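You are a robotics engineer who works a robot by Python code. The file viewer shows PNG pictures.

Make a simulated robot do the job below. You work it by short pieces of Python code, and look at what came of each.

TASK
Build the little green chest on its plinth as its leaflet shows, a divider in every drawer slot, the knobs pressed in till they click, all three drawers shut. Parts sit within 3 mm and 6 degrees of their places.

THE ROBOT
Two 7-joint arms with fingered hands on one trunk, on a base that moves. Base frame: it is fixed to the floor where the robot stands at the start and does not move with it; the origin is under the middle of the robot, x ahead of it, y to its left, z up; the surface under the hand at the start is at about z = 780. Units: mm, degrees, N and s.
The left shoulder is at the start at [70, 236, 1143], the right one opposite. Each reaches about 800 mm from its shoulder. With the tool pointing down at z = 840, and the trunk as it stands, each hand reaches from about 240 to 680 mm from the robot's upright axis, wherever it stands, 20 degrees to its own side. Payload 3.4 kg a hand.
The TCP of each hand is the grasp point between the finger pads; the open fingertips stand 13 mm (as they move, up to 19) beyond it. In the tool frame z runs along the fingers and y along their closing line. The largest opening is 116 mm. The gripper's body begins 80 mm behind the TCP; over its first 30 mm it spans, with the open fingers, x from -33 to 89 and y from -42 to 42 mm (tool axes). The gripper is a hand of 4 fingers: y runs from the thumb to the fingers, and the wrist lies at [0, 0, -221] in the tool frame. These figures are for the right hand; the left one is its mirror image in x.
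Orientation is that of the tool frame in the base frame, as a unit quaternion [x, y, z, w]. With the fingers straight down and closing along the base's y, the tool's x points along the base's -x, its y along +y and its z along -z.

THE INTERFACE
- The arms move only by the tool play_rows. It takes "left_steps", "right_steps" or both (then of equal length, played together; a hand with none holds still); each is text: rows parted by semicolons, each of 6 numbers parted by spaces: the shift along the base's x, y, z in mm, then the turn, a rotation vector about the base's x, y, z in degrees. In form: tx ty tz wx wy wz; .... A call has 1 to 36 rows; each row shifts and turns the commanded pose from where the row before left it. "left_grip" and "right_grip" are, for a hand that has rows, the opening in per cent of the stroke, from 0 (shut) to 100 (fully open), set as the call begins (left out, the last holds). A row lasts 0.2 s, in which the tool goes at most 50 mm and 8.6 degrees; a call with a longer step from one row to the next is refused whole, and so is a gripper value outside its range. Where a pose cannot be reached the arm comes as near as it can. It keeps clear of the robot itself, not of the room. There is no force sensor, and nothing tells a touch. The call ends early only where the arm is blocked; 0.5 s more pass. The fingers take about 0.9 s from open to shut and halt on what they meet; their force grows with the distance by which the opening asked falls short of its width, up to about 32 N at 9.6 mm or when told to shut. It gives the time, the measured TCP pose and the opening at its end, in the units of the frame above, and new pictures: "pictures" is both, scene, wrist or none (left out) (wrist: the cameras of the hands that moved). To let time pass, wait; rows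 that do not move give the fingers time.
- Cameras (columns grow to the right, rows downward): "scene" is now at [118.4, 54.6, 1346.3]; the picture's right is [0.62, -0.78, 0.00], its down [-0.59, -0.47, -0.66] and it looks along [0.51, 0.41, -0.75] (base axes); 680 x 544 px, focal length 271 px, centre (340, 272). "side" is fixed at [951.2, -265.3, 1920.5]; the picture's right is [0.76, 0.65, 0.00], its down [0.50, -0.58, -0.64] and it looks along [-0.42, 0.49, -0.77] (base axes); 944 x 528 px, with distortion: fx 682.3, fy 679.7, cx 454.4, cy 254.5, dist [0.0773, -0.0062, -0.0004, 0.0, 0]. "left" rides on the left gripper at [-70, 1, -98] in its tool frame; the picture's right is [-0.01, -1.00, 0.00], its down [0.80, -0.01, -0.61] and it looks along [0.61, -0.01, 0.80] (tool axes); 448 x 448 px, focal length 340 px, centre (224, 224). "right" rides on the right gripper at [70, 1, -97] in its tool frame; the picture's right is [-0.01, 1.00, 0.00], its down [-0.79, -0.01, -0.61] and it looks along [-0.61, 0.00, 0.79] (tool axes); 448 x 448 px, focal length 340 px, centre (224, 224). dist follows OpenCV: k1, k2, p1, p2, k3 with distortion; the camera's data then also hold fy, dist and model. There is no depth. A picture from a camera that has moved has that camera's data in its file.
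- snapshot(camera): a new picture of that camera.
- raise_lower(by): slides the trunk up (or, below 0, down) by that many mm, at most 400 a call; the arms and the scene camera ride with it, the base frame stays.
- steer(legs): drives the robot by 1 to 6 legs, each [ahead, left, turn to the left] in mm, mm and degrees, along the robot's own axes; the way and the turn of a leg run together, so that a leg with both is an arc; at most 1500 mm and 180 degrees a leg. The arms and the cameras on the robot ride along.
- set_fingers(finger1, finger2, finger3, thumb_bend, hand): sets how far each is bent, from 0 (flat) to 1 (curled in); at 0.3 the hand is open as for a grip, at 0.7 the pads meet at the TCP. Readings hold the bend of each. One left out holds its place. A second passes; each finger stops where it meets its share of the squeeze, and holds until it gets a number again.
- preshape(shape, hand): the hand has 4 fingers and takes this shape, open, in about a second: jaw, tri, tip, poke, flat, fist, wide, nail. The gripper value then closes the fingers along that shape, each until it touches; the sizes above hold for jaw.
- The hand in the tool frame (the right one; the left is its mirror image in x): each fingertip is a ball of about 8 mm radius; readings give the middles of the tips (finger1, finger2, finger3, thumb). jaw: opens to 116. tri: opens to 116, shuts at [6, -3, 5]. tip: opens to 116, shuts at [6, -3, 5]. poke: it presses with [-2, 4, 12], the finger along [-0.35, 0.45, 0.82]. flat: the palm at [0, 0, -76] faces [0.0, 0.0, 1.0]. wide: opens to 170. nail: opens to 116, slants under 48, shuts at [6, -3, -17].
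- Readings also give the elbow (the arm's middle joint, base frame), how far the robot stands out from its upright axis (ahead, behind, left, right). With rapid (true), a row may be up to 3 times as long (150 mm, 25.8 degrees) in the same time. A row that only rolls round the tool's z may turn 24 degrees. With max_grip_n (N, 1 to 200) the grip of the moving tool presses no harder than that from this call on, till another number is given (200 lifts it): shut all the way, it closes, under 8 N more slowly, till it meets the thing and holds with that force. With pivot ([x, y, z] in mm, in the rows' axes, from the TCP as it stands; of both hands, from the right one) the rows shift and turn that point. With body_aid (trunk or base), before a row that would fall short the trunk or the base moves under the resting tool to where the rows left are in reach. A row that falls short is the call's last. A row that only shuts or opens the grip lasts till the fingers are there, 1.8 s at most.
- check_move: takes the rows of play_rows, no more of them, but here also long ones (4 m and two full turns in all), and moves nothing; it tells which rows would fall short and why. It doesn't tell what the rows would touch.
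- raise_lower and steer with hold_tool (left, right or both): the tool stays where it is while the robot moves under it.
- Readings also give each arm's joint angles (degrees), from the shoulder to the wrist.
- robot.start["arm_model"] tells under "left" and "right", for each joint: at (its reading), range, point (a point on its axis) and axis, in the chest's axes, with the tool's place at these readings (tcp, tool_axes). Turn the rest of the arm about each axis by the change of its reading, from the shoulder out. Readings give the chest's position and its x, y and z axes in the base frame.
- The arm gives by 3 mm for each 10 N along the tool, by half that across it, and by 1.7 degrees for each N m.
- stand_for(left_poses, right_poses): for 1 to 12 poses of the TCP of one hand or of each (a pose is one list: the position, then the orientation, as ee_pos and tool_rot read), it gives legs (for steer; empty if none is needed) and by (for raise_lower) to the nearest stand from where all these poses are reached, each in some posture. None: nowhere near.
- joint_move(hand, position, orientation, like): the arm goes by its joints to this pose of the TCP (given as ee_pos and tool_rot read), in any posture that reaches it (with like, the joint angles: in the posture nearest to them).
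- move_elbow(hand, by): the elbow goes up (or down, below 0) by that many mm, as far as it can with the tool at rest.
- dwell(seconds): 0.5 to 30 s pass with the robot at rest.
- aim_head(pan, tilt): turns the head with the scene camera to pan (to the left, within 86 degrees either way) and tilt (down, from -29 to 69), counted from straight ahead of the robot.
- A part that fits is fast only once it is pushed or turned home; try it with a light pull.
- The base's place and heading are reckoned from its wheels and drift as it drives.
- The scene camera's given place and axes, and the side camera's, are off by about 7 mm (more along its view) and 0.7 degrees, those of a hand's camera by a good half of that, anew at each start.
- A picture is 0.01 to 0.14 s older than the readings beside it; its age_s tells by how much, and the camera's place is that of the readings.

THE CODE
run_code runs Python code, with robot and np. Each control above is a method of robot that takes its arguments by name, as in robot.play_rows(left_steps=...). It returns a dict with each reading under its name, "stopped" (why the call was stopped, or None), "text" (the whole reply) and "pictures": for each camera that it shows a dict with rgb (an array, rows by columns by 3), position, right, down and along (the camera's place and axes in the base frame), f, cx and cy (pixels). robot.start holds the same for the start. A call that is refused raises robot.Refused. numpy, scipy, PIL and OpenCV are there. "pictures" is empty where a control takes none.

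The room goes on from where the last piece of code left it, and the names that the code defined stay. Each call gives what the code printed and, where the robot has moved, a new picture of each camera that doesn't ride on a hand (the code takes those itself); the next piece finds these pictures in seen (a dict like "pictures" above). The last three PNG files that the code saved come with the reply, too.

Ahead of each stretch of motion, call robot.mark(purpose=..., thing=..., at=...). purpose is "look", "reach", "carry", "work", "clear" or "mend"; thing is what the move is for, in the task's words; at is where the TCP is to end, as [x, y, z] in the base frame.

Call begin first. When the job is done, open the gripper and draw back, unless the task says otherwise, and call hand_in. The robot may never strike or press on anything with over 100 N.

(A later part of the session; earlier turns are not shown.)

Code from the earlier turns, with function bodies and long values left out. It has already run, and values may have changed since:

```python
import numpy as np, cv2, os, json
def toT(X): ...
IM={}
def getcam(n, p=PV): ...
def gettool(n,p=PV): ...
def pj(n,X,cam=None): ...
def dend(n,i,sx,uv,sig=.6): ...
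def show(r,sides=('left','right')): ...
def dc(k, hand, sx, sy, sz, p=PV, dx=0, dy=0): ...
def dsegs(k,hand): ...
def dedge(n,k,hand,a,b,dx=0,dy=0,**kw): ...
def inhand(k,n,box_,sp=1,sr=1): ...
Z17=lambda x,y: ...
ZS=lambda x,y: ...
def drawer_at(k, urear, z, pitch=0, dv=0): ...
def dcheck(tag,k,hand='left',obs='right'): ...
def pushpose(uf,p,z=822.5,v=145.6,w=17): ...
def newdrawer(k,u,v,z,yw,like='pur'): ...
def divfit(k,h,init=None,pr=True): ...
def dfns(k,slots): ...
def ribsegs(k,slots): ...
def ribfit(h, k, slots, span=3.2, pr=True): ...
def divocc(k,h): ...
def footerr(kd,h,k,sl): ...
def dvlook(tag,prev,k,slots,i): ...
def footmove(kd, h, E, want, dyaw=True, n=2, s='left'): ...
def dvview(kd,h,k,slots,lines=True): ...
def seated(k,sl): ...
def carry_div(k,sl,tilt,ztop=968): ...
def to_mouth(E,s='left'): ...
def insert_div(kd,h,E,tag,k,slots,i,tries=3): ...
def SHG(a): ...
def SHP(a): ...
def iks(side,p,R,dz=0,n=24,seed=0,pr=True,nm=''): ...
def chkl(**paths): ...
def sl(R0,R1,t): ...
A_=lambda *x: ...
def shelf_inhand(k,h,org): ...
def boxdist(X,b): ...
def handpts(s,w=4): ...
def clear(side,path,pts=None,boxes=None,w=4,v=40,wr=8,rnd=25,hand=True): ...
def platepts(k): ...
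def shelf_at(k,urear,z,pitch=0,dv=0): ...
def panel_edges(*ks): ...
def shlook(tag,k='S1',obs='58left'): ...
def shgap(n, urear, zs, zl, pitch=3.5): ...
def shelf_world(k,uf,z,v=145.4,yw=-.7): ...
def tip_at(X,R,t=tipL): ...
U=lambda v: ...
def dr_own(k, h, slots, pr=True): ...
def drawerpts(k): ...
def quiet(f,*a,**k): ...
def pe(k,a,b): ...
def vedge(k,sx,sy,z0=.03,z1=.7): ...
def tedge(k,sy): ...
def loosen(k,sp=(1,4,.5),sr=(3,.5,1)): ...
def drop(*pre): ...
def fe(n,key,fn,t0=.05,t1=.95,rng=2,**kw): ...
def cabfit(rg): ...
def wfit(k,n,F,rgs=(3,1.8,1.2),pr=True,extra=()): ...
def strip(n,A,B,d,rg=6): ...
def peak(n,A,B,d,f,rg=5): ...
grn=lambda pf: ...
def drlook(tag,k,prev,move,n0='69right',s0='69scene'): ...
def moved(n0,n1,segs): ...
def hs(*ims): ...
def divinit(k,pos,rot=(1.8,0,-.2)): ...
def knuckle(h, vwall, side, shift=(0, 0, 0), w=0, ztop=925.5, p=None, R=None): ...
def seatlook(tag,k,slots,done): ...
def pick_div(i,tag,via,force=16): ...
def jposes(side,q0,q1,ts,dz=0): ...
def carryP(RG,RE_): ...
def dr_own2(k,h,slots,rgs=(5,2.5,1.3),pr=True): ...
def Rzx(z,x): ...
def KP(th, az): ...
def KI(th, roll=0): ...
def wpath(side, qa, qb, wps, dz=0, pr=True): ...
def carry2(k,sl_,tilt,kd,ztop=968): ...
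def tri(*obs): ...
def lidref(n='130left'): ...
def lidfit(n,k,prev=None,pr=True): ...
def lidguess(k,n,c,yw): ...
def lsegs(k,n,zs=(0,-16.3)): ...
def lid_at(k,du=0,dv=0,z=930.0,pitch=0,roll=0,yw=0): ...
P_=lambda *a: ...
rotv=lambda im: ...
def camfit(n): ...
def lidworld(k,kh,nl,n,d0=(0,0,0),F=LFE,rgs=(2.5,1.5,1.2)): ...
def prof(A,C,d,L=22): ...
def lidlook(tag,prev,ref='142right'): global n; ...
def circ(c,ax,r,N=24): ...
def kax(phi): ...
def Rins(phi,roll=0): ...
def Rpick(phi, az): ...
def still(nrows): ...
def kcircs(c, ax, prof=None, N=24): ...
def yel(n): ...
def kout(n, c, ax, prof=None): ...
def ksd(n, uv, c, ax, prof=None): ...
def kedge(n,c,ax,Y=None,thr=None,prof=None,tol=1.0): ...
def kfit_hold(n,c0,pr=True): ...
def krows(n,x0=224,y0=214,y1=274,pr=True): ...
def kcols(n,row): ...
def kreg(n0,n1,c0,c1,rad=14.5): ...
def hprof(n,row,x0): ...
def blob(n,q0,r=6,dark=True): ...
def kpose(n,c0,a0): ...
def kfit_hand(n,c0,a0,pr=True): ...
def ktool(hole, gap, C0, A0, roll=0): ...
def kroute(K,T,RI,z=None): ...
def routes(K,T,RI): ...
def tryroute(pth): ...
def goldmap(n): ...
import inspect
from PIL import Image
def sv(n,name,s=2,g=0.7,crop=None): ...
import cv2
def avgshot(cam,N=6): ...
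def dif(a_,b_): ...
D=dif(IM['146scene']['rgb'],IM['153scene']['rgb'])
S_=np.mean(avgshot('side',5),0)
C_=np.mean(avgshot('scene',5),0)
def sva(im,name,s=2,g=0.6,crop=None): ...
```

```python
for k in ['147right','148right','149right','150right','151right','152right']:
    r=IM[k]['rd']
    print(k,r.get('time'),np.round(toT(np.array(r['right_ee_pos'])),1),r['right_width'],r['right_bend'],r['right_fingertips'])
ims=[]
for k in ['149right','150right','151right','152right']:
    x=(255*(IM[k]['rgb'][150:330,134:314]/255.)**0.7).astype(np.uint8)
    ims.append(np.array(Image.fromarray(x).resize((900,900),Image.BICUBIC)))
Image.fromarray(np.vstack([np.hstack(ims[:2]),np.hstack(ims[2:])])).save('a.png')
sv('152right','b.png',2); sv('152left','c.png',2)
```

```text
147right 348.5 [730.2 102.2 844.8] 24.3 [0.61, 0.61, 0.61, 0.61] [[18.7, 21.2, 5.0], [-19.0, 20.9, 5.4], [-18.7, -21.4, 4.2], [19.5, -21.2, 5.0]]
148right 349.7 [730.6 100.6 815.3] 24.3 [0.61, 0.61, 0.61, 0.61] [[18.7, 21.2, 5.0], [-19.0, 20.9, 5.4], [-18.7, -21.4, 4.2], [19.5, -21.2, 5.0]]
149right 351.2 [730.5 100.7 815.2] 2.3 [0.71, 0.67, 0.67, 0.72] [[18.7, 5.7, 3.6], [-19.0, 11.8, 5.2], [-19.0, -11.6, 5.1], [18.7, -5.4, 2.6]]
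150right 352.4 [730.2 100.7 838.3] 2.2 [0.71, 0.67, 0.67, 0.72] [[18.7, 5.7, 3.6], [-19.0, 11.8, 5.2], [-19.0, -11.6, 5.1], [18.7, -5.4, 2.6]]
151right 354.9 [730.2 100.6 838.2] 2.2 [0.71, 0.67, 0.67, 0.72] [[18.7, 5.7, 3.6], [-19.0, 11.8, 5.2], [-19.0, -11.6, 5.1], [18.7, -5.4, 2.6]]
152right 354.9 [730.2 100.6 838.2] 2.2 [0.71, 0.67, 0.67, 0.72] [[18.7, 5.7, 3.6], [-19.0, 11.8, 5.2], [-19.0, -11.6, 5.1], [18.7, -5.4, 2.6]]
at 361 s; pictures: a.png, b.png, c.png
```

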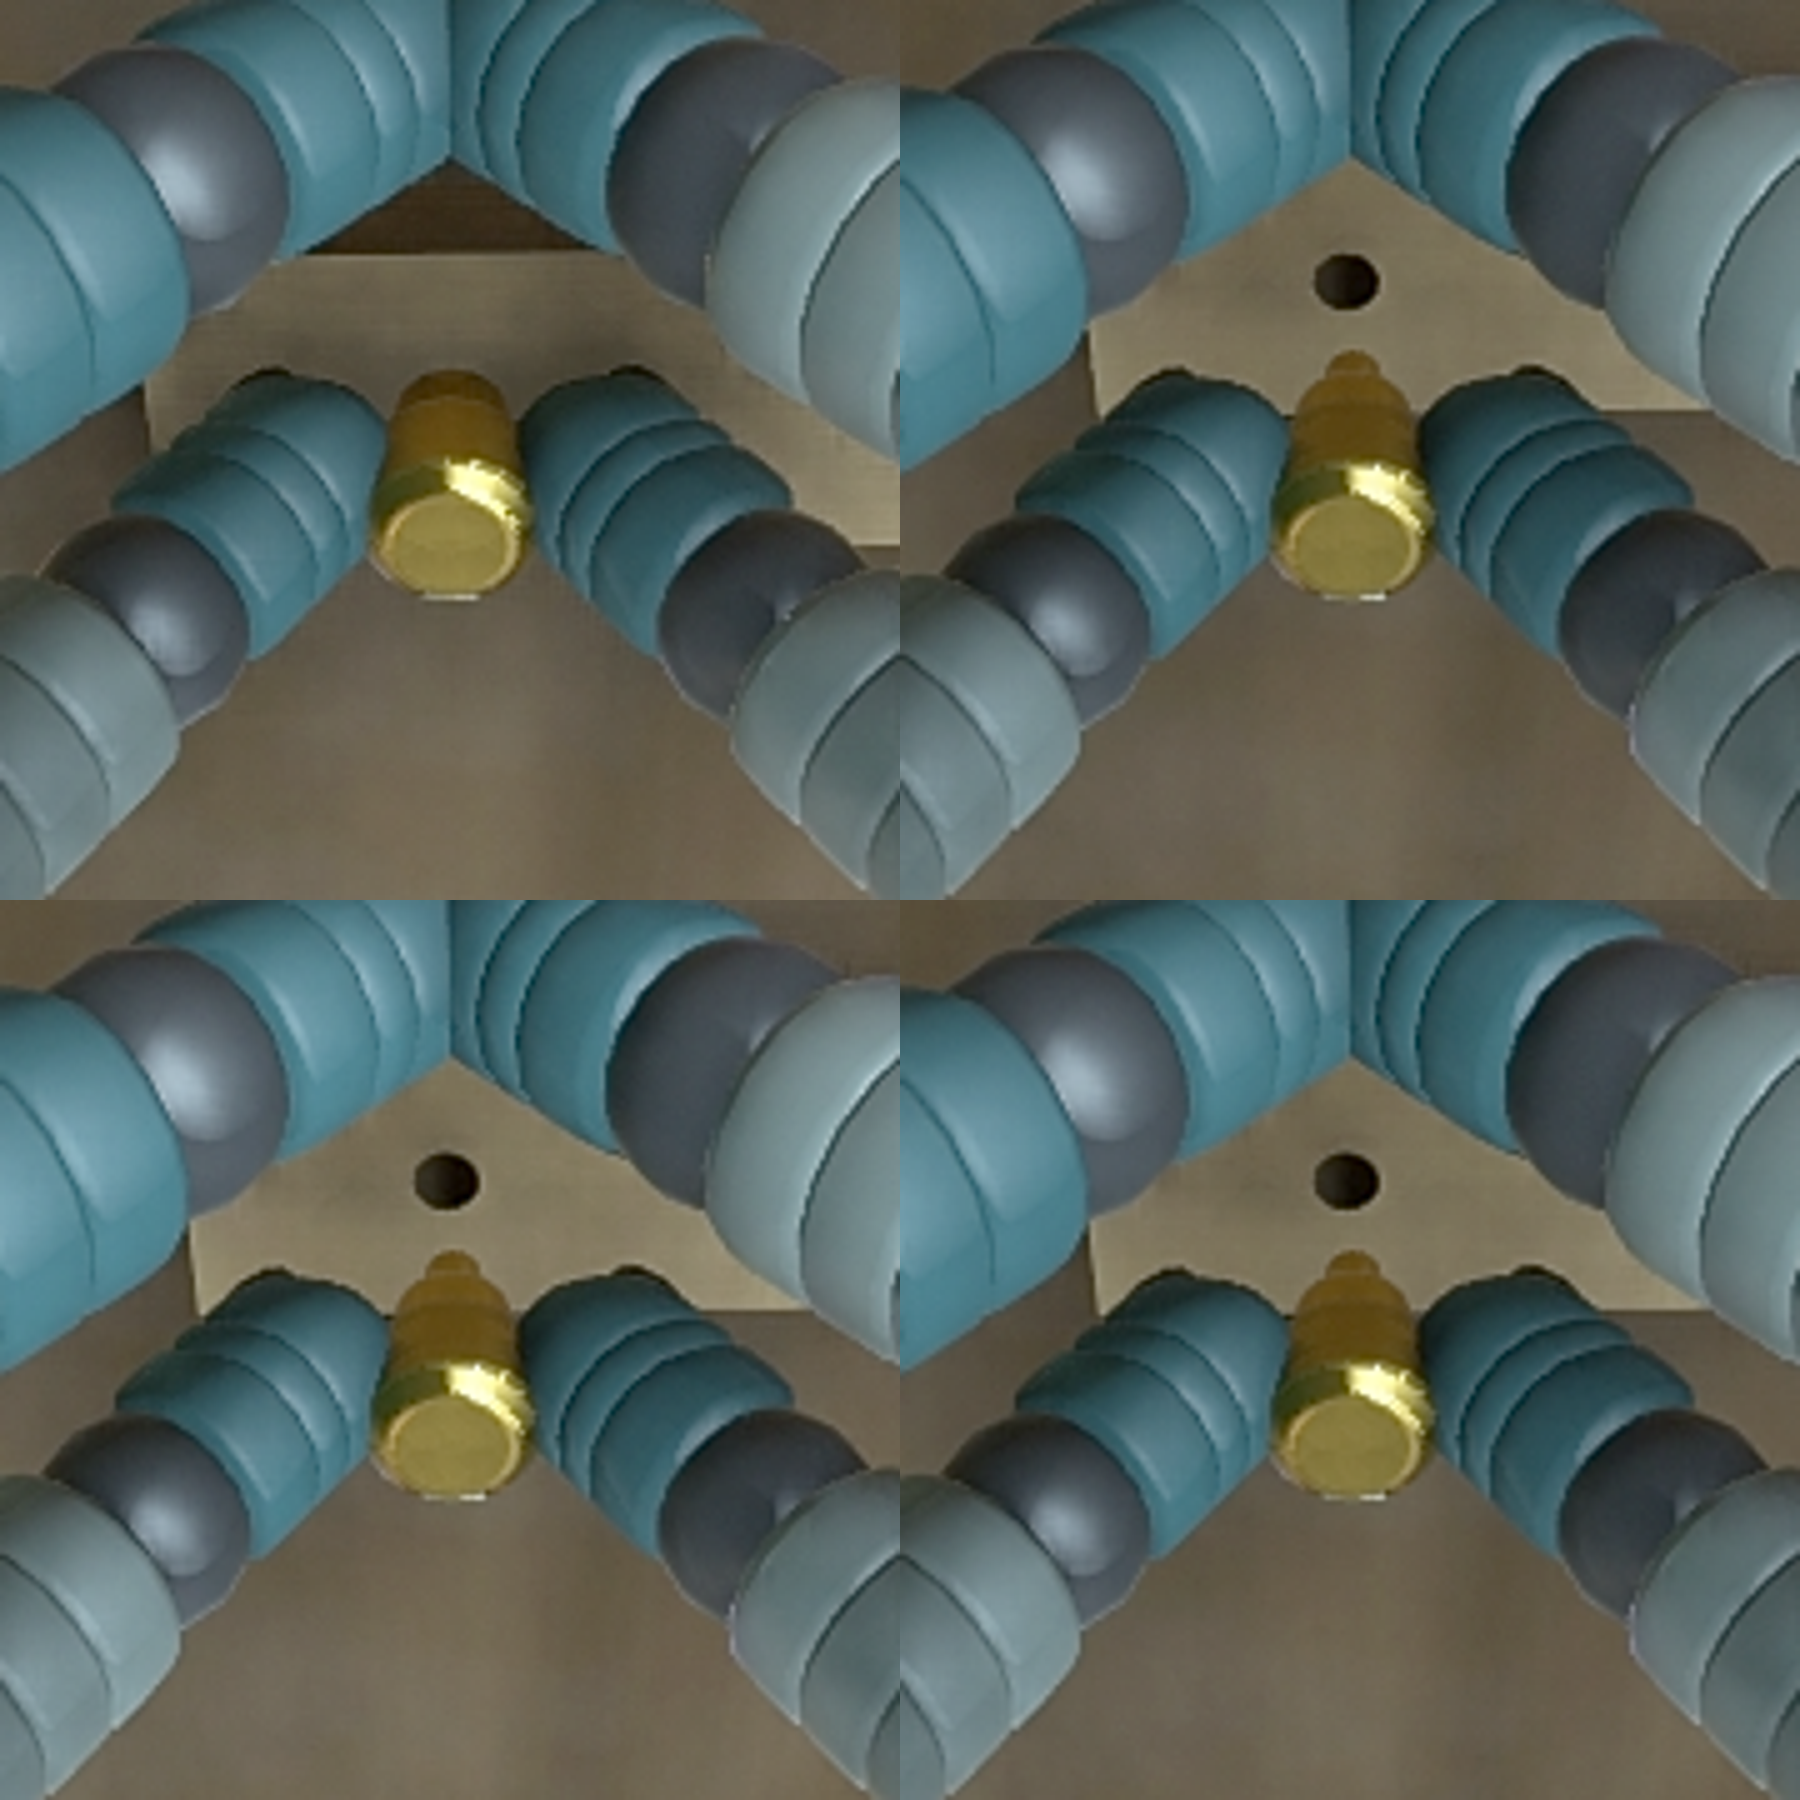

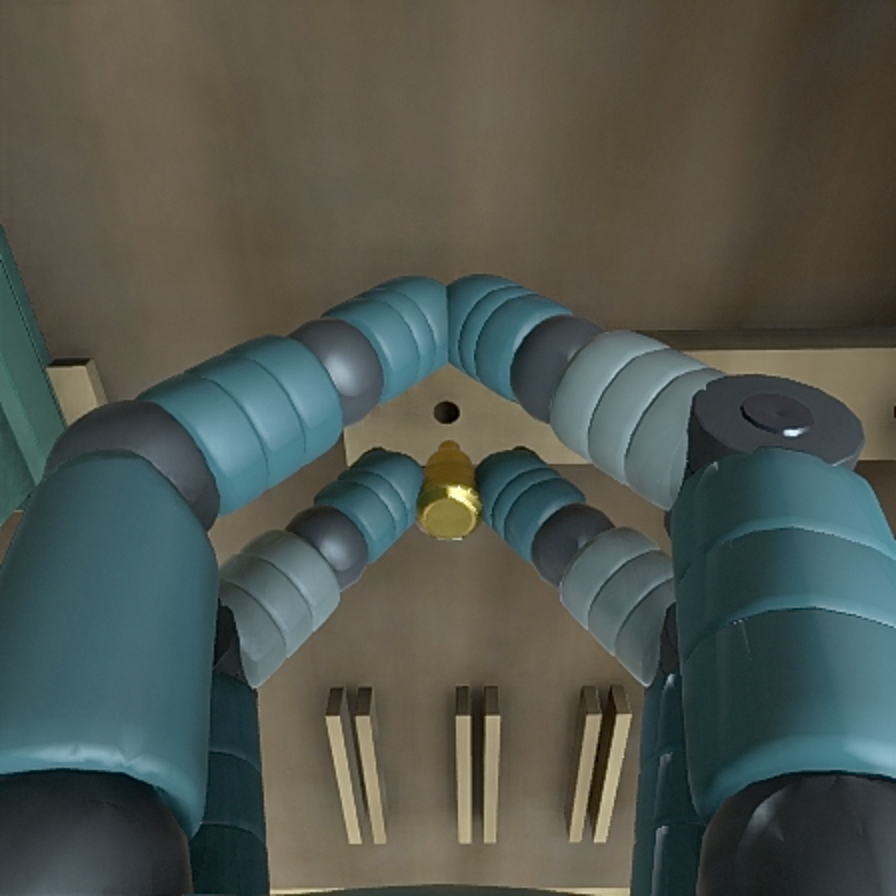

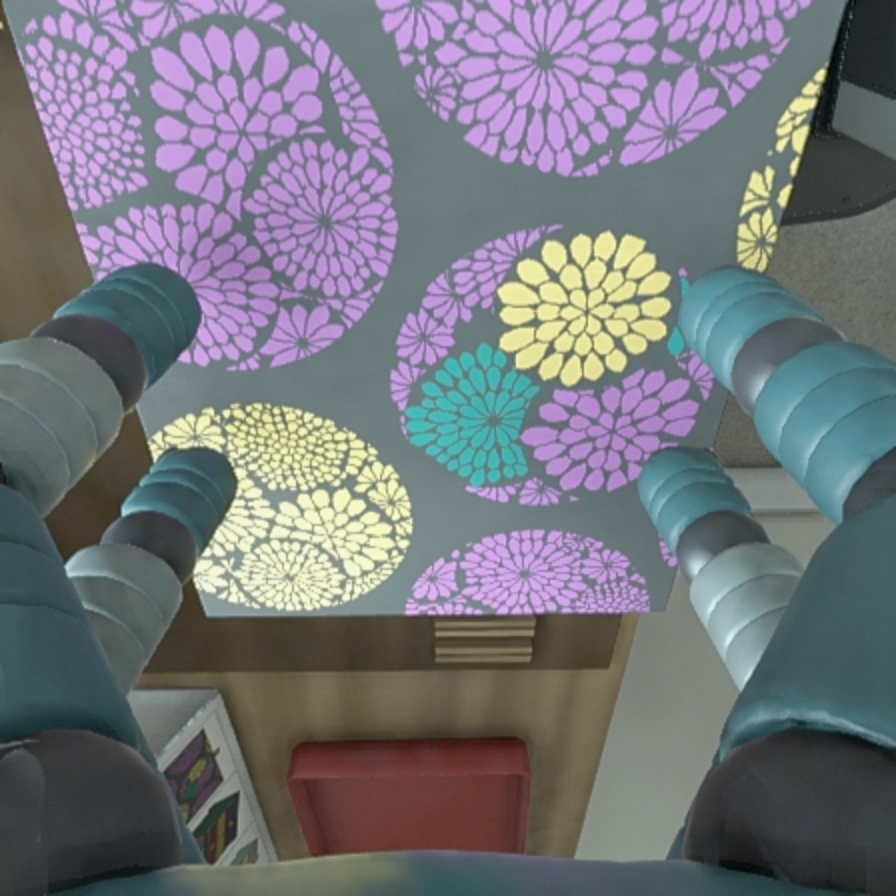

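```python
prev={}
for k,d in IM.items():
    r=d.get('rd')
    if r is None: continue
    for s in ['left','right']:
        if not k.endswith(s): continue
        try:
            f=np.array(r[s+'_fingertips'])
        except Exception as e: continue
        near=abs(f[0,1]-f[3,1]); far=abs(f[1,1]-f[2,1])
        key=(round(near),round(far),r.get(s+'_shape'))
        if prev.get(s)!=key:
            print(k,r.get(s+'_shape'),'w',r[s+'_width'],'near %.1f far %.1f'%(near,far),'z',np.round(f[:,2],1),r[s+'_bend'])
        prev[s]=key
```

```text
0left jaw w 116.0 near 132.4 far 132.4 z [5.2 5.5 4.4 5.8] [0.3, 0.3, 0.3, 0.3]
0right jaw w 115.9 near 132.7 far 131.7 z [4.6 5.  5.1 4.6] [0.3, 0.3, 0.3, 0.3]
2right jaw w 25.1 near 41.8 far 42.1 z [4.2 4.3 4.1 4.7] [0.61, 0.61, 0.61, 0.61]
3right jaw w 16.6 near 31.5 far 32.1 z [3.9 4.2 3.4 4.4] [0.65, 0.65, 0.65, 0.65]
4right jaw w 0.1 near 13.2 far 12.8 z [3.8 5.4 4.6 3.1] [0.7, 0.71, 0.71, 0.72]
5right jaw w 0.1 near 13.2 far 11.7 z [3.8 5.4 4.6 3.1] [0.7, 0.71, 0.71, 0.72]
6right jaw w 0.1 near 13.5 far 12.0 z [3.8 3.8 4.6 3.8] [0.7, 0.71, 0.71, 0.72]
11right jaw w 17.4 near 34.3 far 34.0 z [5.1 5.4 5.2 5.4] [0.64, 0.64, 0.64, 0.64]
12right jaw w 0.0 near 14.3 far 14.5 z [3.5 4.2 4.2 4. ] [0.7, 0.71, 0.71, 0.72]
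17right jaw w 0.0 near 11.8 far 14.5 z [4.  4.2 4.2 3.6] [0.7, 0.71, 0.71, 0.71]
18right jaw w 17.1 near 32.3 far 34.0 z [4.5 4.  4.6 5.2] [0.64, 0.64, 0.64, 0.65]
19right jaw w 0.8 near 13.3 far 12.6 z [4.3 3.4 4.4 2.4] [0.7, 0.7, 0.72, 0.72]
20right jaw w 0.7 near 12.4 far 12.6 z [4.6 3.4 4.4 2.4] [0.7, 0.7, 0.72, 0.72]
24right jaw w 0.7 near 12.7 far 12.0 z [3.  3.7 4.4 3.4] [0.7, 0.7, 0.72, 0.71]
27left jaw w 16.5 near 34.1 far 35.1 z [4.9 5.7 5.2 5.3] [0.64, 0.64, 0.64, 0.64]
27right jaw w 115.9 near 131.8 far 132.1 z [4.2 4.6 4.6 5.1] [0.3, 0.3, 0.3, 0.29]
28right jaw w 115.9 near 131.2 far 132.1 z [5.3 4.6 4.6 5.1] [0.3, 0.3, 0.3, 0.29]
29left jaw w 10.4 near 22.4 far 21.1 z [3.9 4.1 4.3 3. ] [0.68, 0.68, 0.68, 0.67]
36left jaw w 20.1 near 34.3 far 34.3 z [4.4 3.8 3.8 5.1] [0.64, 0.64, 0.64, 0.63]
38left jaw w 6.8 near 21.8 far 23.9 z [3.9 5.9 5.  4.6] [0.68, 0.68, 0.68, 0.68]
39left jaw w 6.8 near 21.8 far 23.1 z [3.9 5.1 5.  4.6] [0.68, 0.68, 0.68, 0.68]
40left jaw w 0.1 near 14.5 far 14.5 z [3.9 4.9 5.3 4.4] [0.7, 0.7, 0.7, 0.71]
46left jaw w 6.7 near 22.7 far 22.3 z [4.1 5.2 5.1 4.2] [0.68, 0.68, 0.68, 0.67]
47gleft jaw w 0.2 near 12.3 far 12.6 z [3.7 4.7 3.6 4.5] [0.71, 0.71, 0.71, 0.72]
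51left jaw w 1.2 near 13.6 far 12.6 z [3.7 4.7 3.6 4.4] [0.71, 0.71, 0.71, 0.72]
52left jaw w 1.2 near 12.0 far 12.6 z [3.7 4.7 3.6 4.4] [0.71, 0.71, 0.71, 0.72]
53left jaw w 4.9 near 17.5 far 19.7 z [3.6 5.  4.1 4.4] [0.69, 0.69, 0.69, 0.68]
55left jaw w 9.4 near 25.9 far 25.1 z [4.6 5.1 3.7 5.4] [0.67, 0.67, 0.67, 0.67]
56right jaw w 14.8 near 30.7 far 32.3 z [3.3 4.7 4.5 4.8] [0.65, 0.65, 0.65, 0.65]
57right jaw w 0.5 near 12.8 far 12.7 z [4.  4.4 4.7 3.7] [0.71, 0.71, 0.71, 0.73]
62right jaw w 16.3 near 30.7 far 30.6 z [4.2 4.7 5.  4.2] [0.65, 0.65, 0.65, 0.64]
63right jaw w 15.8 near 29.1 far 31.5 z [4.2 5.6 3.3 4.4] [0.65, 0.65, 0.65, 0.65]
65left jaw w 17.6 near 34.9 far 32.8 z [4.9 5.4 5.1 5.6] [0.64, 0.63, 0.64, 0.64]
67left jaw w 3.5 near 17.3 far 17.0 z [3.6 3.8 4.4 4.1] [0.68, 0.69, 0.7, 0.72]
68left jaw w 3.5 near 17.8 far 17.0 z [3.6 3.8 4.4 4.6] [0.68, 0.69, 0.7, 0.72]
69left jaw w 3.5 near 16.9 far 17.0 z [3.8 3.8 4.4 4.6] [0.69, 0.69, 0.7, 0.72]
69right jaw w 57.4 near 74.3 far 73.8 z [4.1 5.4 4.6 4.4] [0.5, 0.5, 0.5, 0.5]
71left jaw w 3.5 near 18.2 far 17.0 z [3.8 3.8 4.4 3.8] [0.69, 0.69, 0.7, 0.72]
75left jaw w 7.6 near 24.3 far 21.0 z [4.9 5.4 4.  5.1] [0.68, 0.68, 0.68, 0.67]
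75gleft jaw w 1.5 near 13.5 far 13.2 z [3.4 4.  4.  3.1] [0.71, 0.71, 0.71, 0.73]
79left jaw w 7.0 near 20.7 far 19.3 z [4.  3.4 4.  4.3] [0.69, 0.69, 0.69, 0.68]
80left jaw w 8.7 near 23.9 far 25.4 z [3.7 4.1 4.5 5.2] [0.67, 0.67, 0.67, 0.67]
81left jaw w 8.6 near 23.9 far 27.2 z [3.7 4.4 4.5 5.2] [0.67, 0.67, 0.67, 0.68]
81gleft jaw w 0.3 near 13.0 far 13.0 z [4.  3.2 3.6 4.3] [0.7, 0.7, 0.71, 0.71]
82left jaw w 0.3 near 12.3 far 13.0 z [4.  3.2 3.6 4.3] [0.7, 0.7, 0.71, 0.7]
86left jaw w 9.9 near 24.9 far 24.7 z [4.7 4.1 3.7 4.1] [0.67, 0.67, 0.67, 0.67]
87left jaw w 10.8 near 26.1 far 24.7 z [4.7 4.1 3.7 5.4] [0.67, 0.67, 0.67, 0.66]
87right jaw w 14.6 near 31.6 far 29.6 z [5.9 4.9 3.9 4.9] [0.65, 0.65, 0.65, 0.65]
88right jaw w 0.2 near 13.4 far 13.7 z [4.8 3.8 3.6 4.3] [0.7, 0.71, 0.71, 0.72]
89right jaw w 0.7 near 12.2 far 13.3 z [4.  3.8 3.1 2.7] [0.7, 0.71, 0.71, 0.72]
90right jaw w 0.8 near 14.1 far 13.3 z [4.  3.8 3.1 3.2] [0.7, 0.71, 0.71, 0.72]
92right jaw w 15.4 near 31.0 far 31.3 z [3.7 5.3 5.3 4.4] [0.65, 0.65, 0.65, 0.65]
95right jaw w 18.4 near 36.6 far 34.9 z [5.7 3.7 5.4 4.5] [0.63, 0.63, 0.63, 0.64]
97right jaw w 4.1 near 17.2 far 17.2 z [4.3 4.2 4.9 4.1] [0.69, 0.69, 0.7, 0.69]
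101right jaw w 4.3 near 17.2 far 17.9 z [4.3 4.2 3.6 4.1] [0.69, 0.69, 0.7, 0.69]
104right jaw w 19.2 near 35.0 far 34.7 z [5.1 5.3 4.8 4.5] [0.63, 0.63, 0.64, 0.63]
106right jaw w 114.9 near 132.0 far 132.8 z [4.8 4.7 4.  3.9] [0.3, 0.3, 0.3, 0.31]
107gleft jaw w 1.6 near 13.2 far 12.4 z [3.5 3.3 4.3 3.6] [0.71, 0.71, 0.71, 0.72]
108left jaw w 1.5 near 14.8 far 12.4 z [3.2 3.3 4.3 3.6] [0.71, 0.71, 0.71, 0.72]
111left jaw w 1.5 near 13.3 far 12.4 z [3.  3.3 4.3 3.6] [0.71, 0.71, 0.71, 0.72]
112left jaw w 11.0 near 24.9 far 26.7 z [4.1 3.3 3.6 3.7] [0.67, 0.67, 0.67, 0.66]
113gleft jaw w 3.0 near 13.2 far 13.5 z [4.6 4.7 4.  3.6] [0.71, 0.71, 0.7, 0.69]
114left jaw w 2.9 near 14.5 far 13.5 z [3.5 4.7 4.  3.6] [0.71, 0.71, 0.7, 0.69]
120left jaw w 9.4 near 25.2 far 26.7 z [4.5 4.9 5.4 5.2] [0.67, 0.67, 0.67, 0.67]
122left jaw w 0.2 near 12.9 far 12.3 z [3.6 3.6 5.  4.8] [0.71, 0.71, 0.71, 0.72]
124left jaw w 0.2 near 12.5 far 12.3 z [3.6 3.6 5.  2.9] [0.71, 0.71, 0.71, 0.72]
126left jaw w 9.2 near 24.6 far 24.6 z [4.4 4.8 5.  4.5] [0.67, 0.67, 0.67, 0.67]
127left wide w 169.5 near 185.1 far 184.3 z [-11.2 -11.4 -11.1 -11.5] [0.0, 0.0, 0.0, 0.0]
128left wide w 148.9 near 164.6 far 164.0 z [-5.3 -4.9 -5.1 -6.9] [0.13, 0.13, 0.13, 0.31]
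131left wide w 119.9 near 141.0 far 142.8 z [1.7 0.8 2.2 0.5] [0.24, 0.24, 0.25, 0.33]
134left wide w 0.0 near 13.1 far 14.2 z [5.  4.6 5.2 5.6] [0.71, 0.7, 0.71, 0.7]
135left wide w 144.5 near 158.4 far 159.6 z [-4.  -3.7 -4.2 -3.2] [0.16, 0.15, 0.15, 0.31]
136left wide w 144.6 near 159.7 far 159.6 z [-4.5 -3.7 -5.  -3.2] [0.15, 0.15, 0.15, 0.31]
137left wide w 129.2 near 146.8 far 147.1 z [-0.2 -0.8  0.8  0.8] [0.21, 0.22, 0.23, 0.31]
138left wide w 129.8 near 145.0 far 145.9 z [-0.2 -0.8  1.4  0.9] [0.22, 0.22, 0.23, 0.31]
139left wide w 129.9 near 145.0 far 146.6 z [-0.2 -0.8  1.2  0.9] [0.22, 0.22, 0.23, 0.31]
141left wide w 128.9 near 145.0 far 145.1 z [-0.2  0.4  1.2  0.9] [0.22, 0.22, 0.23, 0.3]
142left wide w 128.7 near 143.9 far 144.5 z [0.2 0.4 1.2 2.5] [0.23, 0.23, 0.23, 0.3]
144left wide w 127.9 near 144.5 far 144.9 z [1.4 0.9 1.2 1.8] [0.23, 0.23, 0.23, 0.3]
146right tri w 114.9 near 132.0 far 132.8 z [4.8 4.7 4.  3.9] [0.3, 0.3, 0.3, 0.31]
146left wide w 146.5 near 161.8 far 164.0 z [-4.8 -5.6 -5.  -5.1] [0.13, 0.13, 0.14, 0.31]
147right jaw w 24.3 near 42.4 far 42.3 z [5.  5.4 4.2 5. ] [0.61, 0.61, 0.61, 0.61]
149right jaw w 2.3 near 11.1 far 23.4 z [3.6 5.2 5.1 2.6] [0.71, 0.67, 0.67, 0.72]
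152left wide w 79.7 near 95.1 far 95.0 z [5.4 3.6 5.3 4.2] [0.43, 0.42, 0.43, 0.43]
153right jaw w 1.5 near 11.1 far 9.7 z [3.6 2.7 2.5 2.6] [0.71, 0.72, 0.72, 0.72]
153left wide w 79.6 near 95.1 far 97.6 z [5.4 4.5 4.  4.2] [0.42, 0.42, 0.42, 0.43]
at 361 s; pictures: none, as the robot has not moved
```

```python
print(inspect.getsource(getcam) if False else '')
n_='148right'
cm=getcam(n_); tl=gettool(n_)
print(type(cm),[np.round(c,3) if not hasattr(c,'as_matrix') else c.as_matrix() for c in cm] if isinstance(cm,(tuple,list)) else cm)
print(type(tl),[np.round(c,3) if not hasattr(c,'as_matrix') else c.as_matrix() for c in tl])
import dis
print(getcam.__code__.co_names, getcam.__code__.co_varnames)
PP=getcam.__defaults__[0]
print({k:round(float(v),4) for k,v in PP.items() if k.startswith('m_')})
```

```text
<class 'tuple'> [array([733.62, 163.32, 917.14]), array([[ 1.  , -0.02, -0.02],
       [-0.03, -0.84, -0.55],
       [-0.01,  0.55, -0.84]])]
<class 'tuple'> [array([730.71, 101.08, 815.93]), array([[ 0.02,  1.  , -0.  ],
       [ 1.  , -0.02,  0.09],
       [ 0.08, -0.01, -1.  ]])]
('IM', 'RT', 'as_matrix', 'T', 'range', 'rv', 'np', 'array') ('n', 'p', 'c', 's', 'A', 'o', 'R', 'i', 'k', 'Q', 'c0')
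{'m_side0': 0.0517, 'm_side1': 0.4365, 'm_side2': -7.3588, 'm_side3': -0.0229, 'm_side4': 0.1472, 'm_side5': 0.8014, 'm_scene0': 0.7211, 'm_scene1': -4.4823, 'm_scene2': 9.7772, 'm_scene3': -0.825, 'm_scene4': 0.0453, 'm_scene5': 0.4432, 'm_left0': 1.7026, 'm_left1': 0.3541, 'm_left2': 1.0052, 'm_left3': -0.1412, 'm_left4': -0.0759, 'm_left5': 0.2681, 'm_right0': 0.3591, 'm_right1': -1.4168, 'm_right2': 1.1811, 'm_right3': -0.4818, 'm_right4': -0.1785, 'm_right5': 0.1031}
at 361 s; pictures: none, as the robot has not moved
```

```python
from PIL import ImageDraw
cm=getcam('148right'); tl=gettool('148right')
CT=tl[1].T@(cm[0]-tl[0]); AT=tl[1].T@cm[1].T if False else None
# find convention
Rc=cm[1]
print(CT, (tl[1].T@Rc.T).T, tl[1].T@Rc)
AT=(tl[1].T@Rc.T).T  # rows right,down,along in tool
def pjt(X):
    d=(np.atleast_2d(X)-CT)@AT.T
    return np.c_[224+340*d[:,0]/d[:,2],224+340*d[:,1]/d[:,2]],d[:,2]
print(pj('148right',tl[0]+tl[1]@np.array([-19,0,5.])), pjt([-19,0,5.]))
def ovt(n,crop=(104,110,344,330),s=4,r=8):
    x=(255*(IM[n]['rgb'][crop[1]:crop[3],crop[0]:crop[2]]/255.)**0.7).astype(np.uint8)
    I=Image.fromarray(x).resize((x.shape[1]*s,x.shape[0]*s),Image.BICUBIC); D=ImageDraw.Draw(I)
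    for t in IM[n]['rd']['right_fingertips']:
        q,d=pjt(t); q=q[0]; rr=340*r/d[0]*s
        c=((q[0]-crop[0]+0.5)*s,(q[1]-crop[1]+0.5)*s)
        D.ellipse([c[0]-rr,c[1]-rr,c[0]+rr,c[1]+rr],outline=(255,0,0)); D.ellipse([c[0]-2,c[1]-2,c[0]+2,c[1]+2],fill=(255,0,0))
    return np.array(I)
Image.fromarray(np.vstack([np.hstack([ovt('148right'),ovt('149right')])[:, :1900],np.hstack([ovt('153right'),ovt('147right')])[:, :1900]])).save('a.png')
```

```text
[ 70.6    1.16 -95.6 ] [[-0.    1.    0.02]
 [-0.88 -0.01  0.47]
 [ 0.47 -0.01  0.88]] [[-0.01 -0.79 -0.61]
 [ 1.   -0.01 -0.01]
 [ 0.   -0.61  0.79]]
[223.39 245.96] (array([[ 230.49, 1153.37]]), array([46.29]))
at 361 s; pictures: a.png
```

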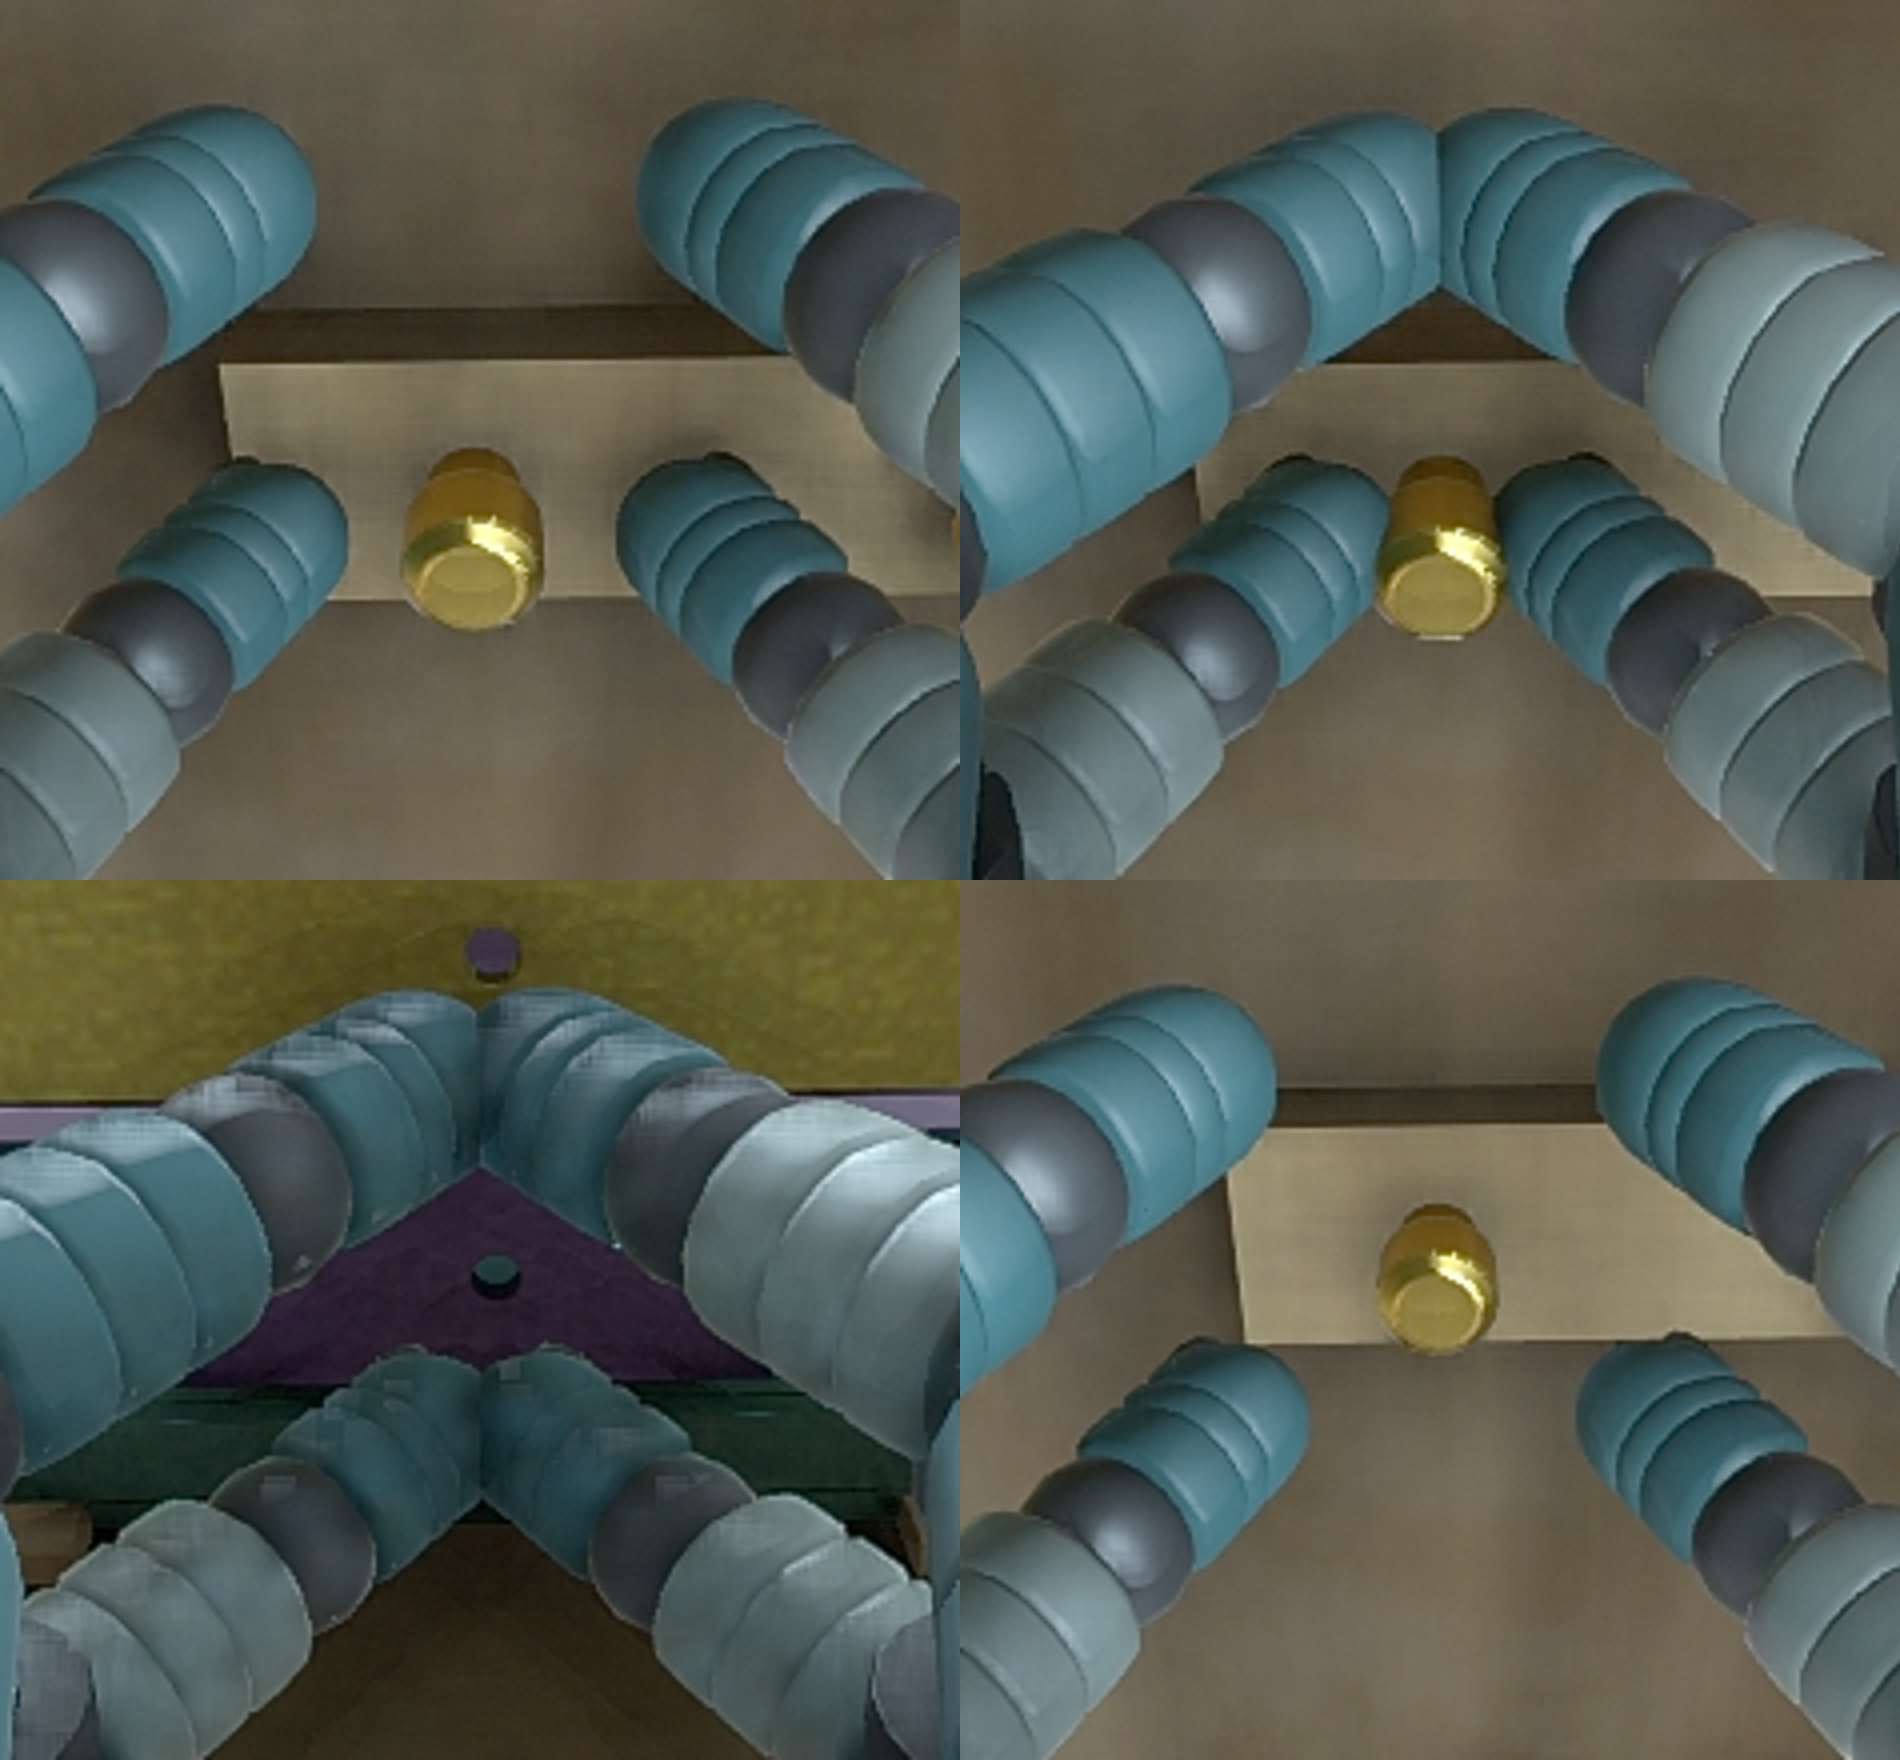

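```python
AT=(tl[1].T@Rc).T
print(pjt([-19,0,5.]))
Image.fromarray(np.vstack([np.hstack([ovt('148right'),ovt('149right')])[:, :1900],np.hstack([ovt('153right'),ovt('147right')])[:, :1900]])).save('a.png')
```

```text
(array([[223.89, 246.42]]), array([134.43]))
at 361 s; pictures: a.png
```

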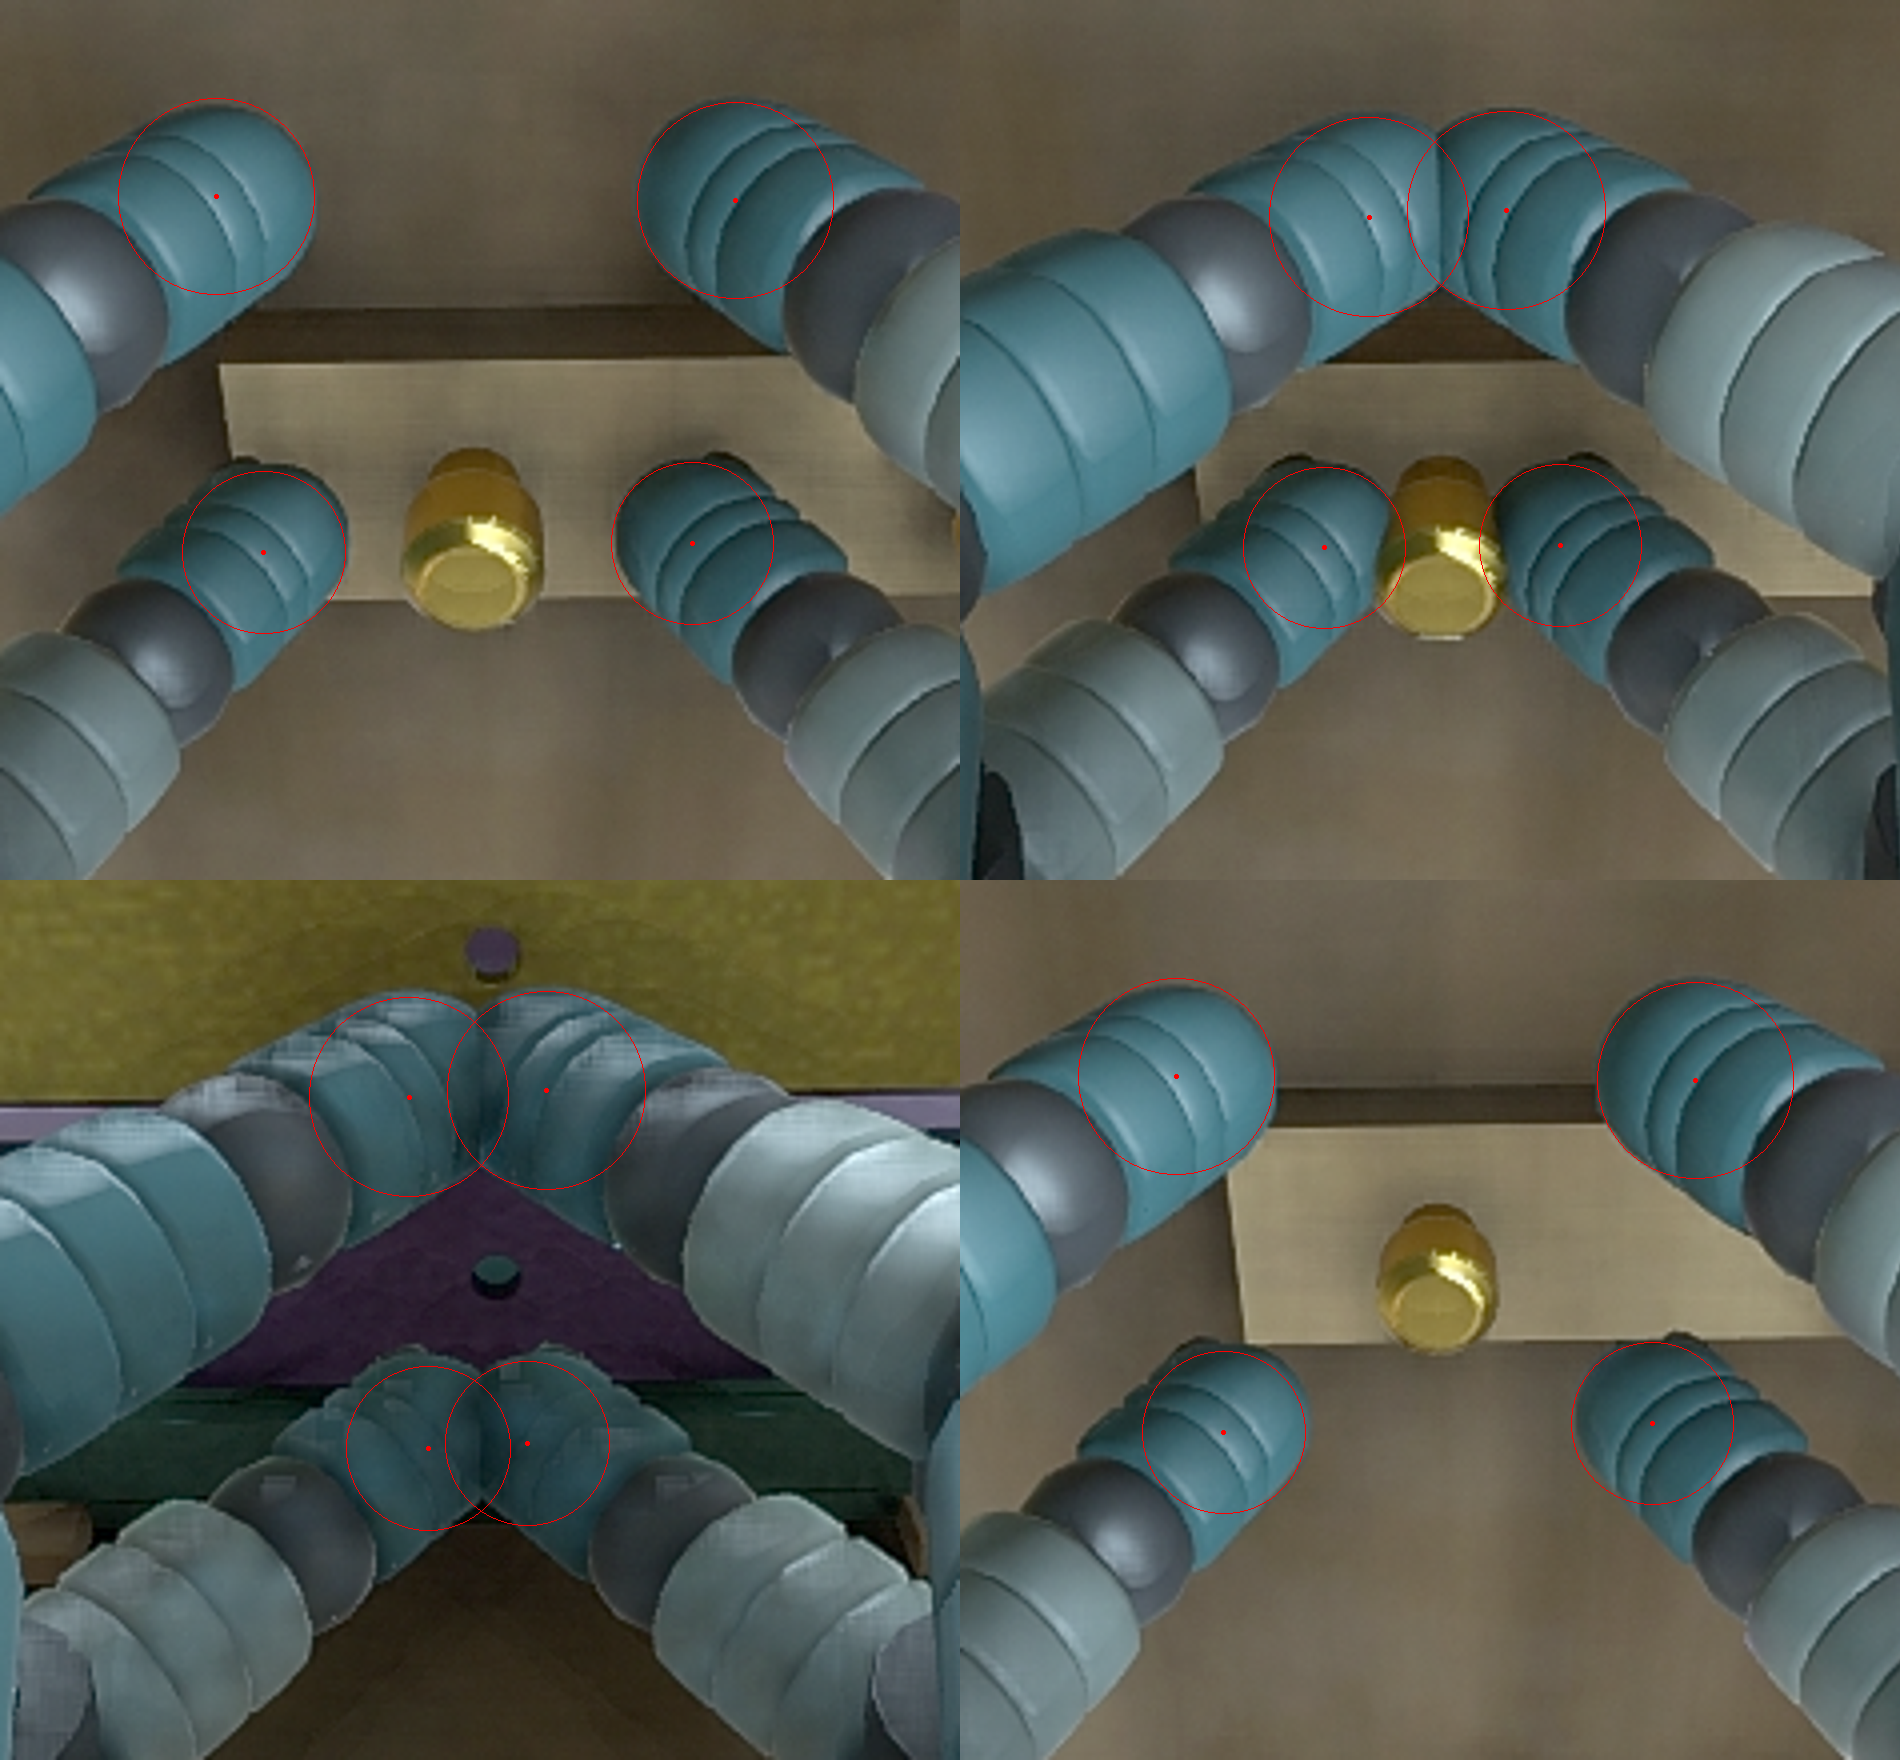

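```python
def rectT(n,z,u0,u1,v0,v1,s=1.0,g=0.6,img=None,grid=100):
    U=np.arange(u1,u0,-1/s); V=np.arange(v1,v0,-1/s)
    VV,UU=np.meshgrid(V,U); X=np.c_[UU.ravel(),VV.ravel(),np.full(UU.size,z)]
    q=np.array(pj(n,X)).reshape(UU.shape+(2,)).astype(np.float32)
    c,Rc_=getcam(n); d=(X-c)@Rc_[:,2]; q[(d<10).reshape(UU.shape)]=-100
    im=(IM[n]['rgb'] if img is None else img).astype(np.float32)
    o=cv2.remap(im,q[...,0],q[...,1],cv2.INTER_CUBIC)
    o=(255*(np.clip(o,0,255)/255)**g).astype(np.uint8)
    I=Image.fromarray(o); D=ImageDraw.Draw(I)
    for u in range(int(np.ceil(u0/grid))*grid,int(u1),grid):
        D.line([0,(u1-u)*s,12,(u1-u)*s],fill=(255,0,0)); D.text((14,(u1-u)*s-5),str(u),fill=(255,0,0))
    for v in range(int(np.ceil(v0/grid))*grid,int(v1),grid):
        D.line([(v1-v)*s,0,(v1-v)*s,12],fill=(255,0,0)); D.text(((v1-v)*s-8,14),str(v),fill=(255,0,0))
    return np.array(I)
print(getcam('153scene')[0],getcam('153side')[0])
A_=rectT('153scene',0,-500,1000,-900,1000,0.5); B_=rectT('153side',0,-500,1000,-900,1000,0.5)
Image.fromarray(np.hstack([A_,B_])).save('a.png')
A_=rectT('153scene',250,-200,700,-300,650,1); B_=rectT('153side',250,-200,700,-300,650,1)
Image.fromarray(np.hstack([A_,B_])).save('b.png')
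```

```text
[ 347.92  159.62 1351.09] [ 769.17 -626.06 1925.86]
at 361 s; pictures: a.png, b.png
```

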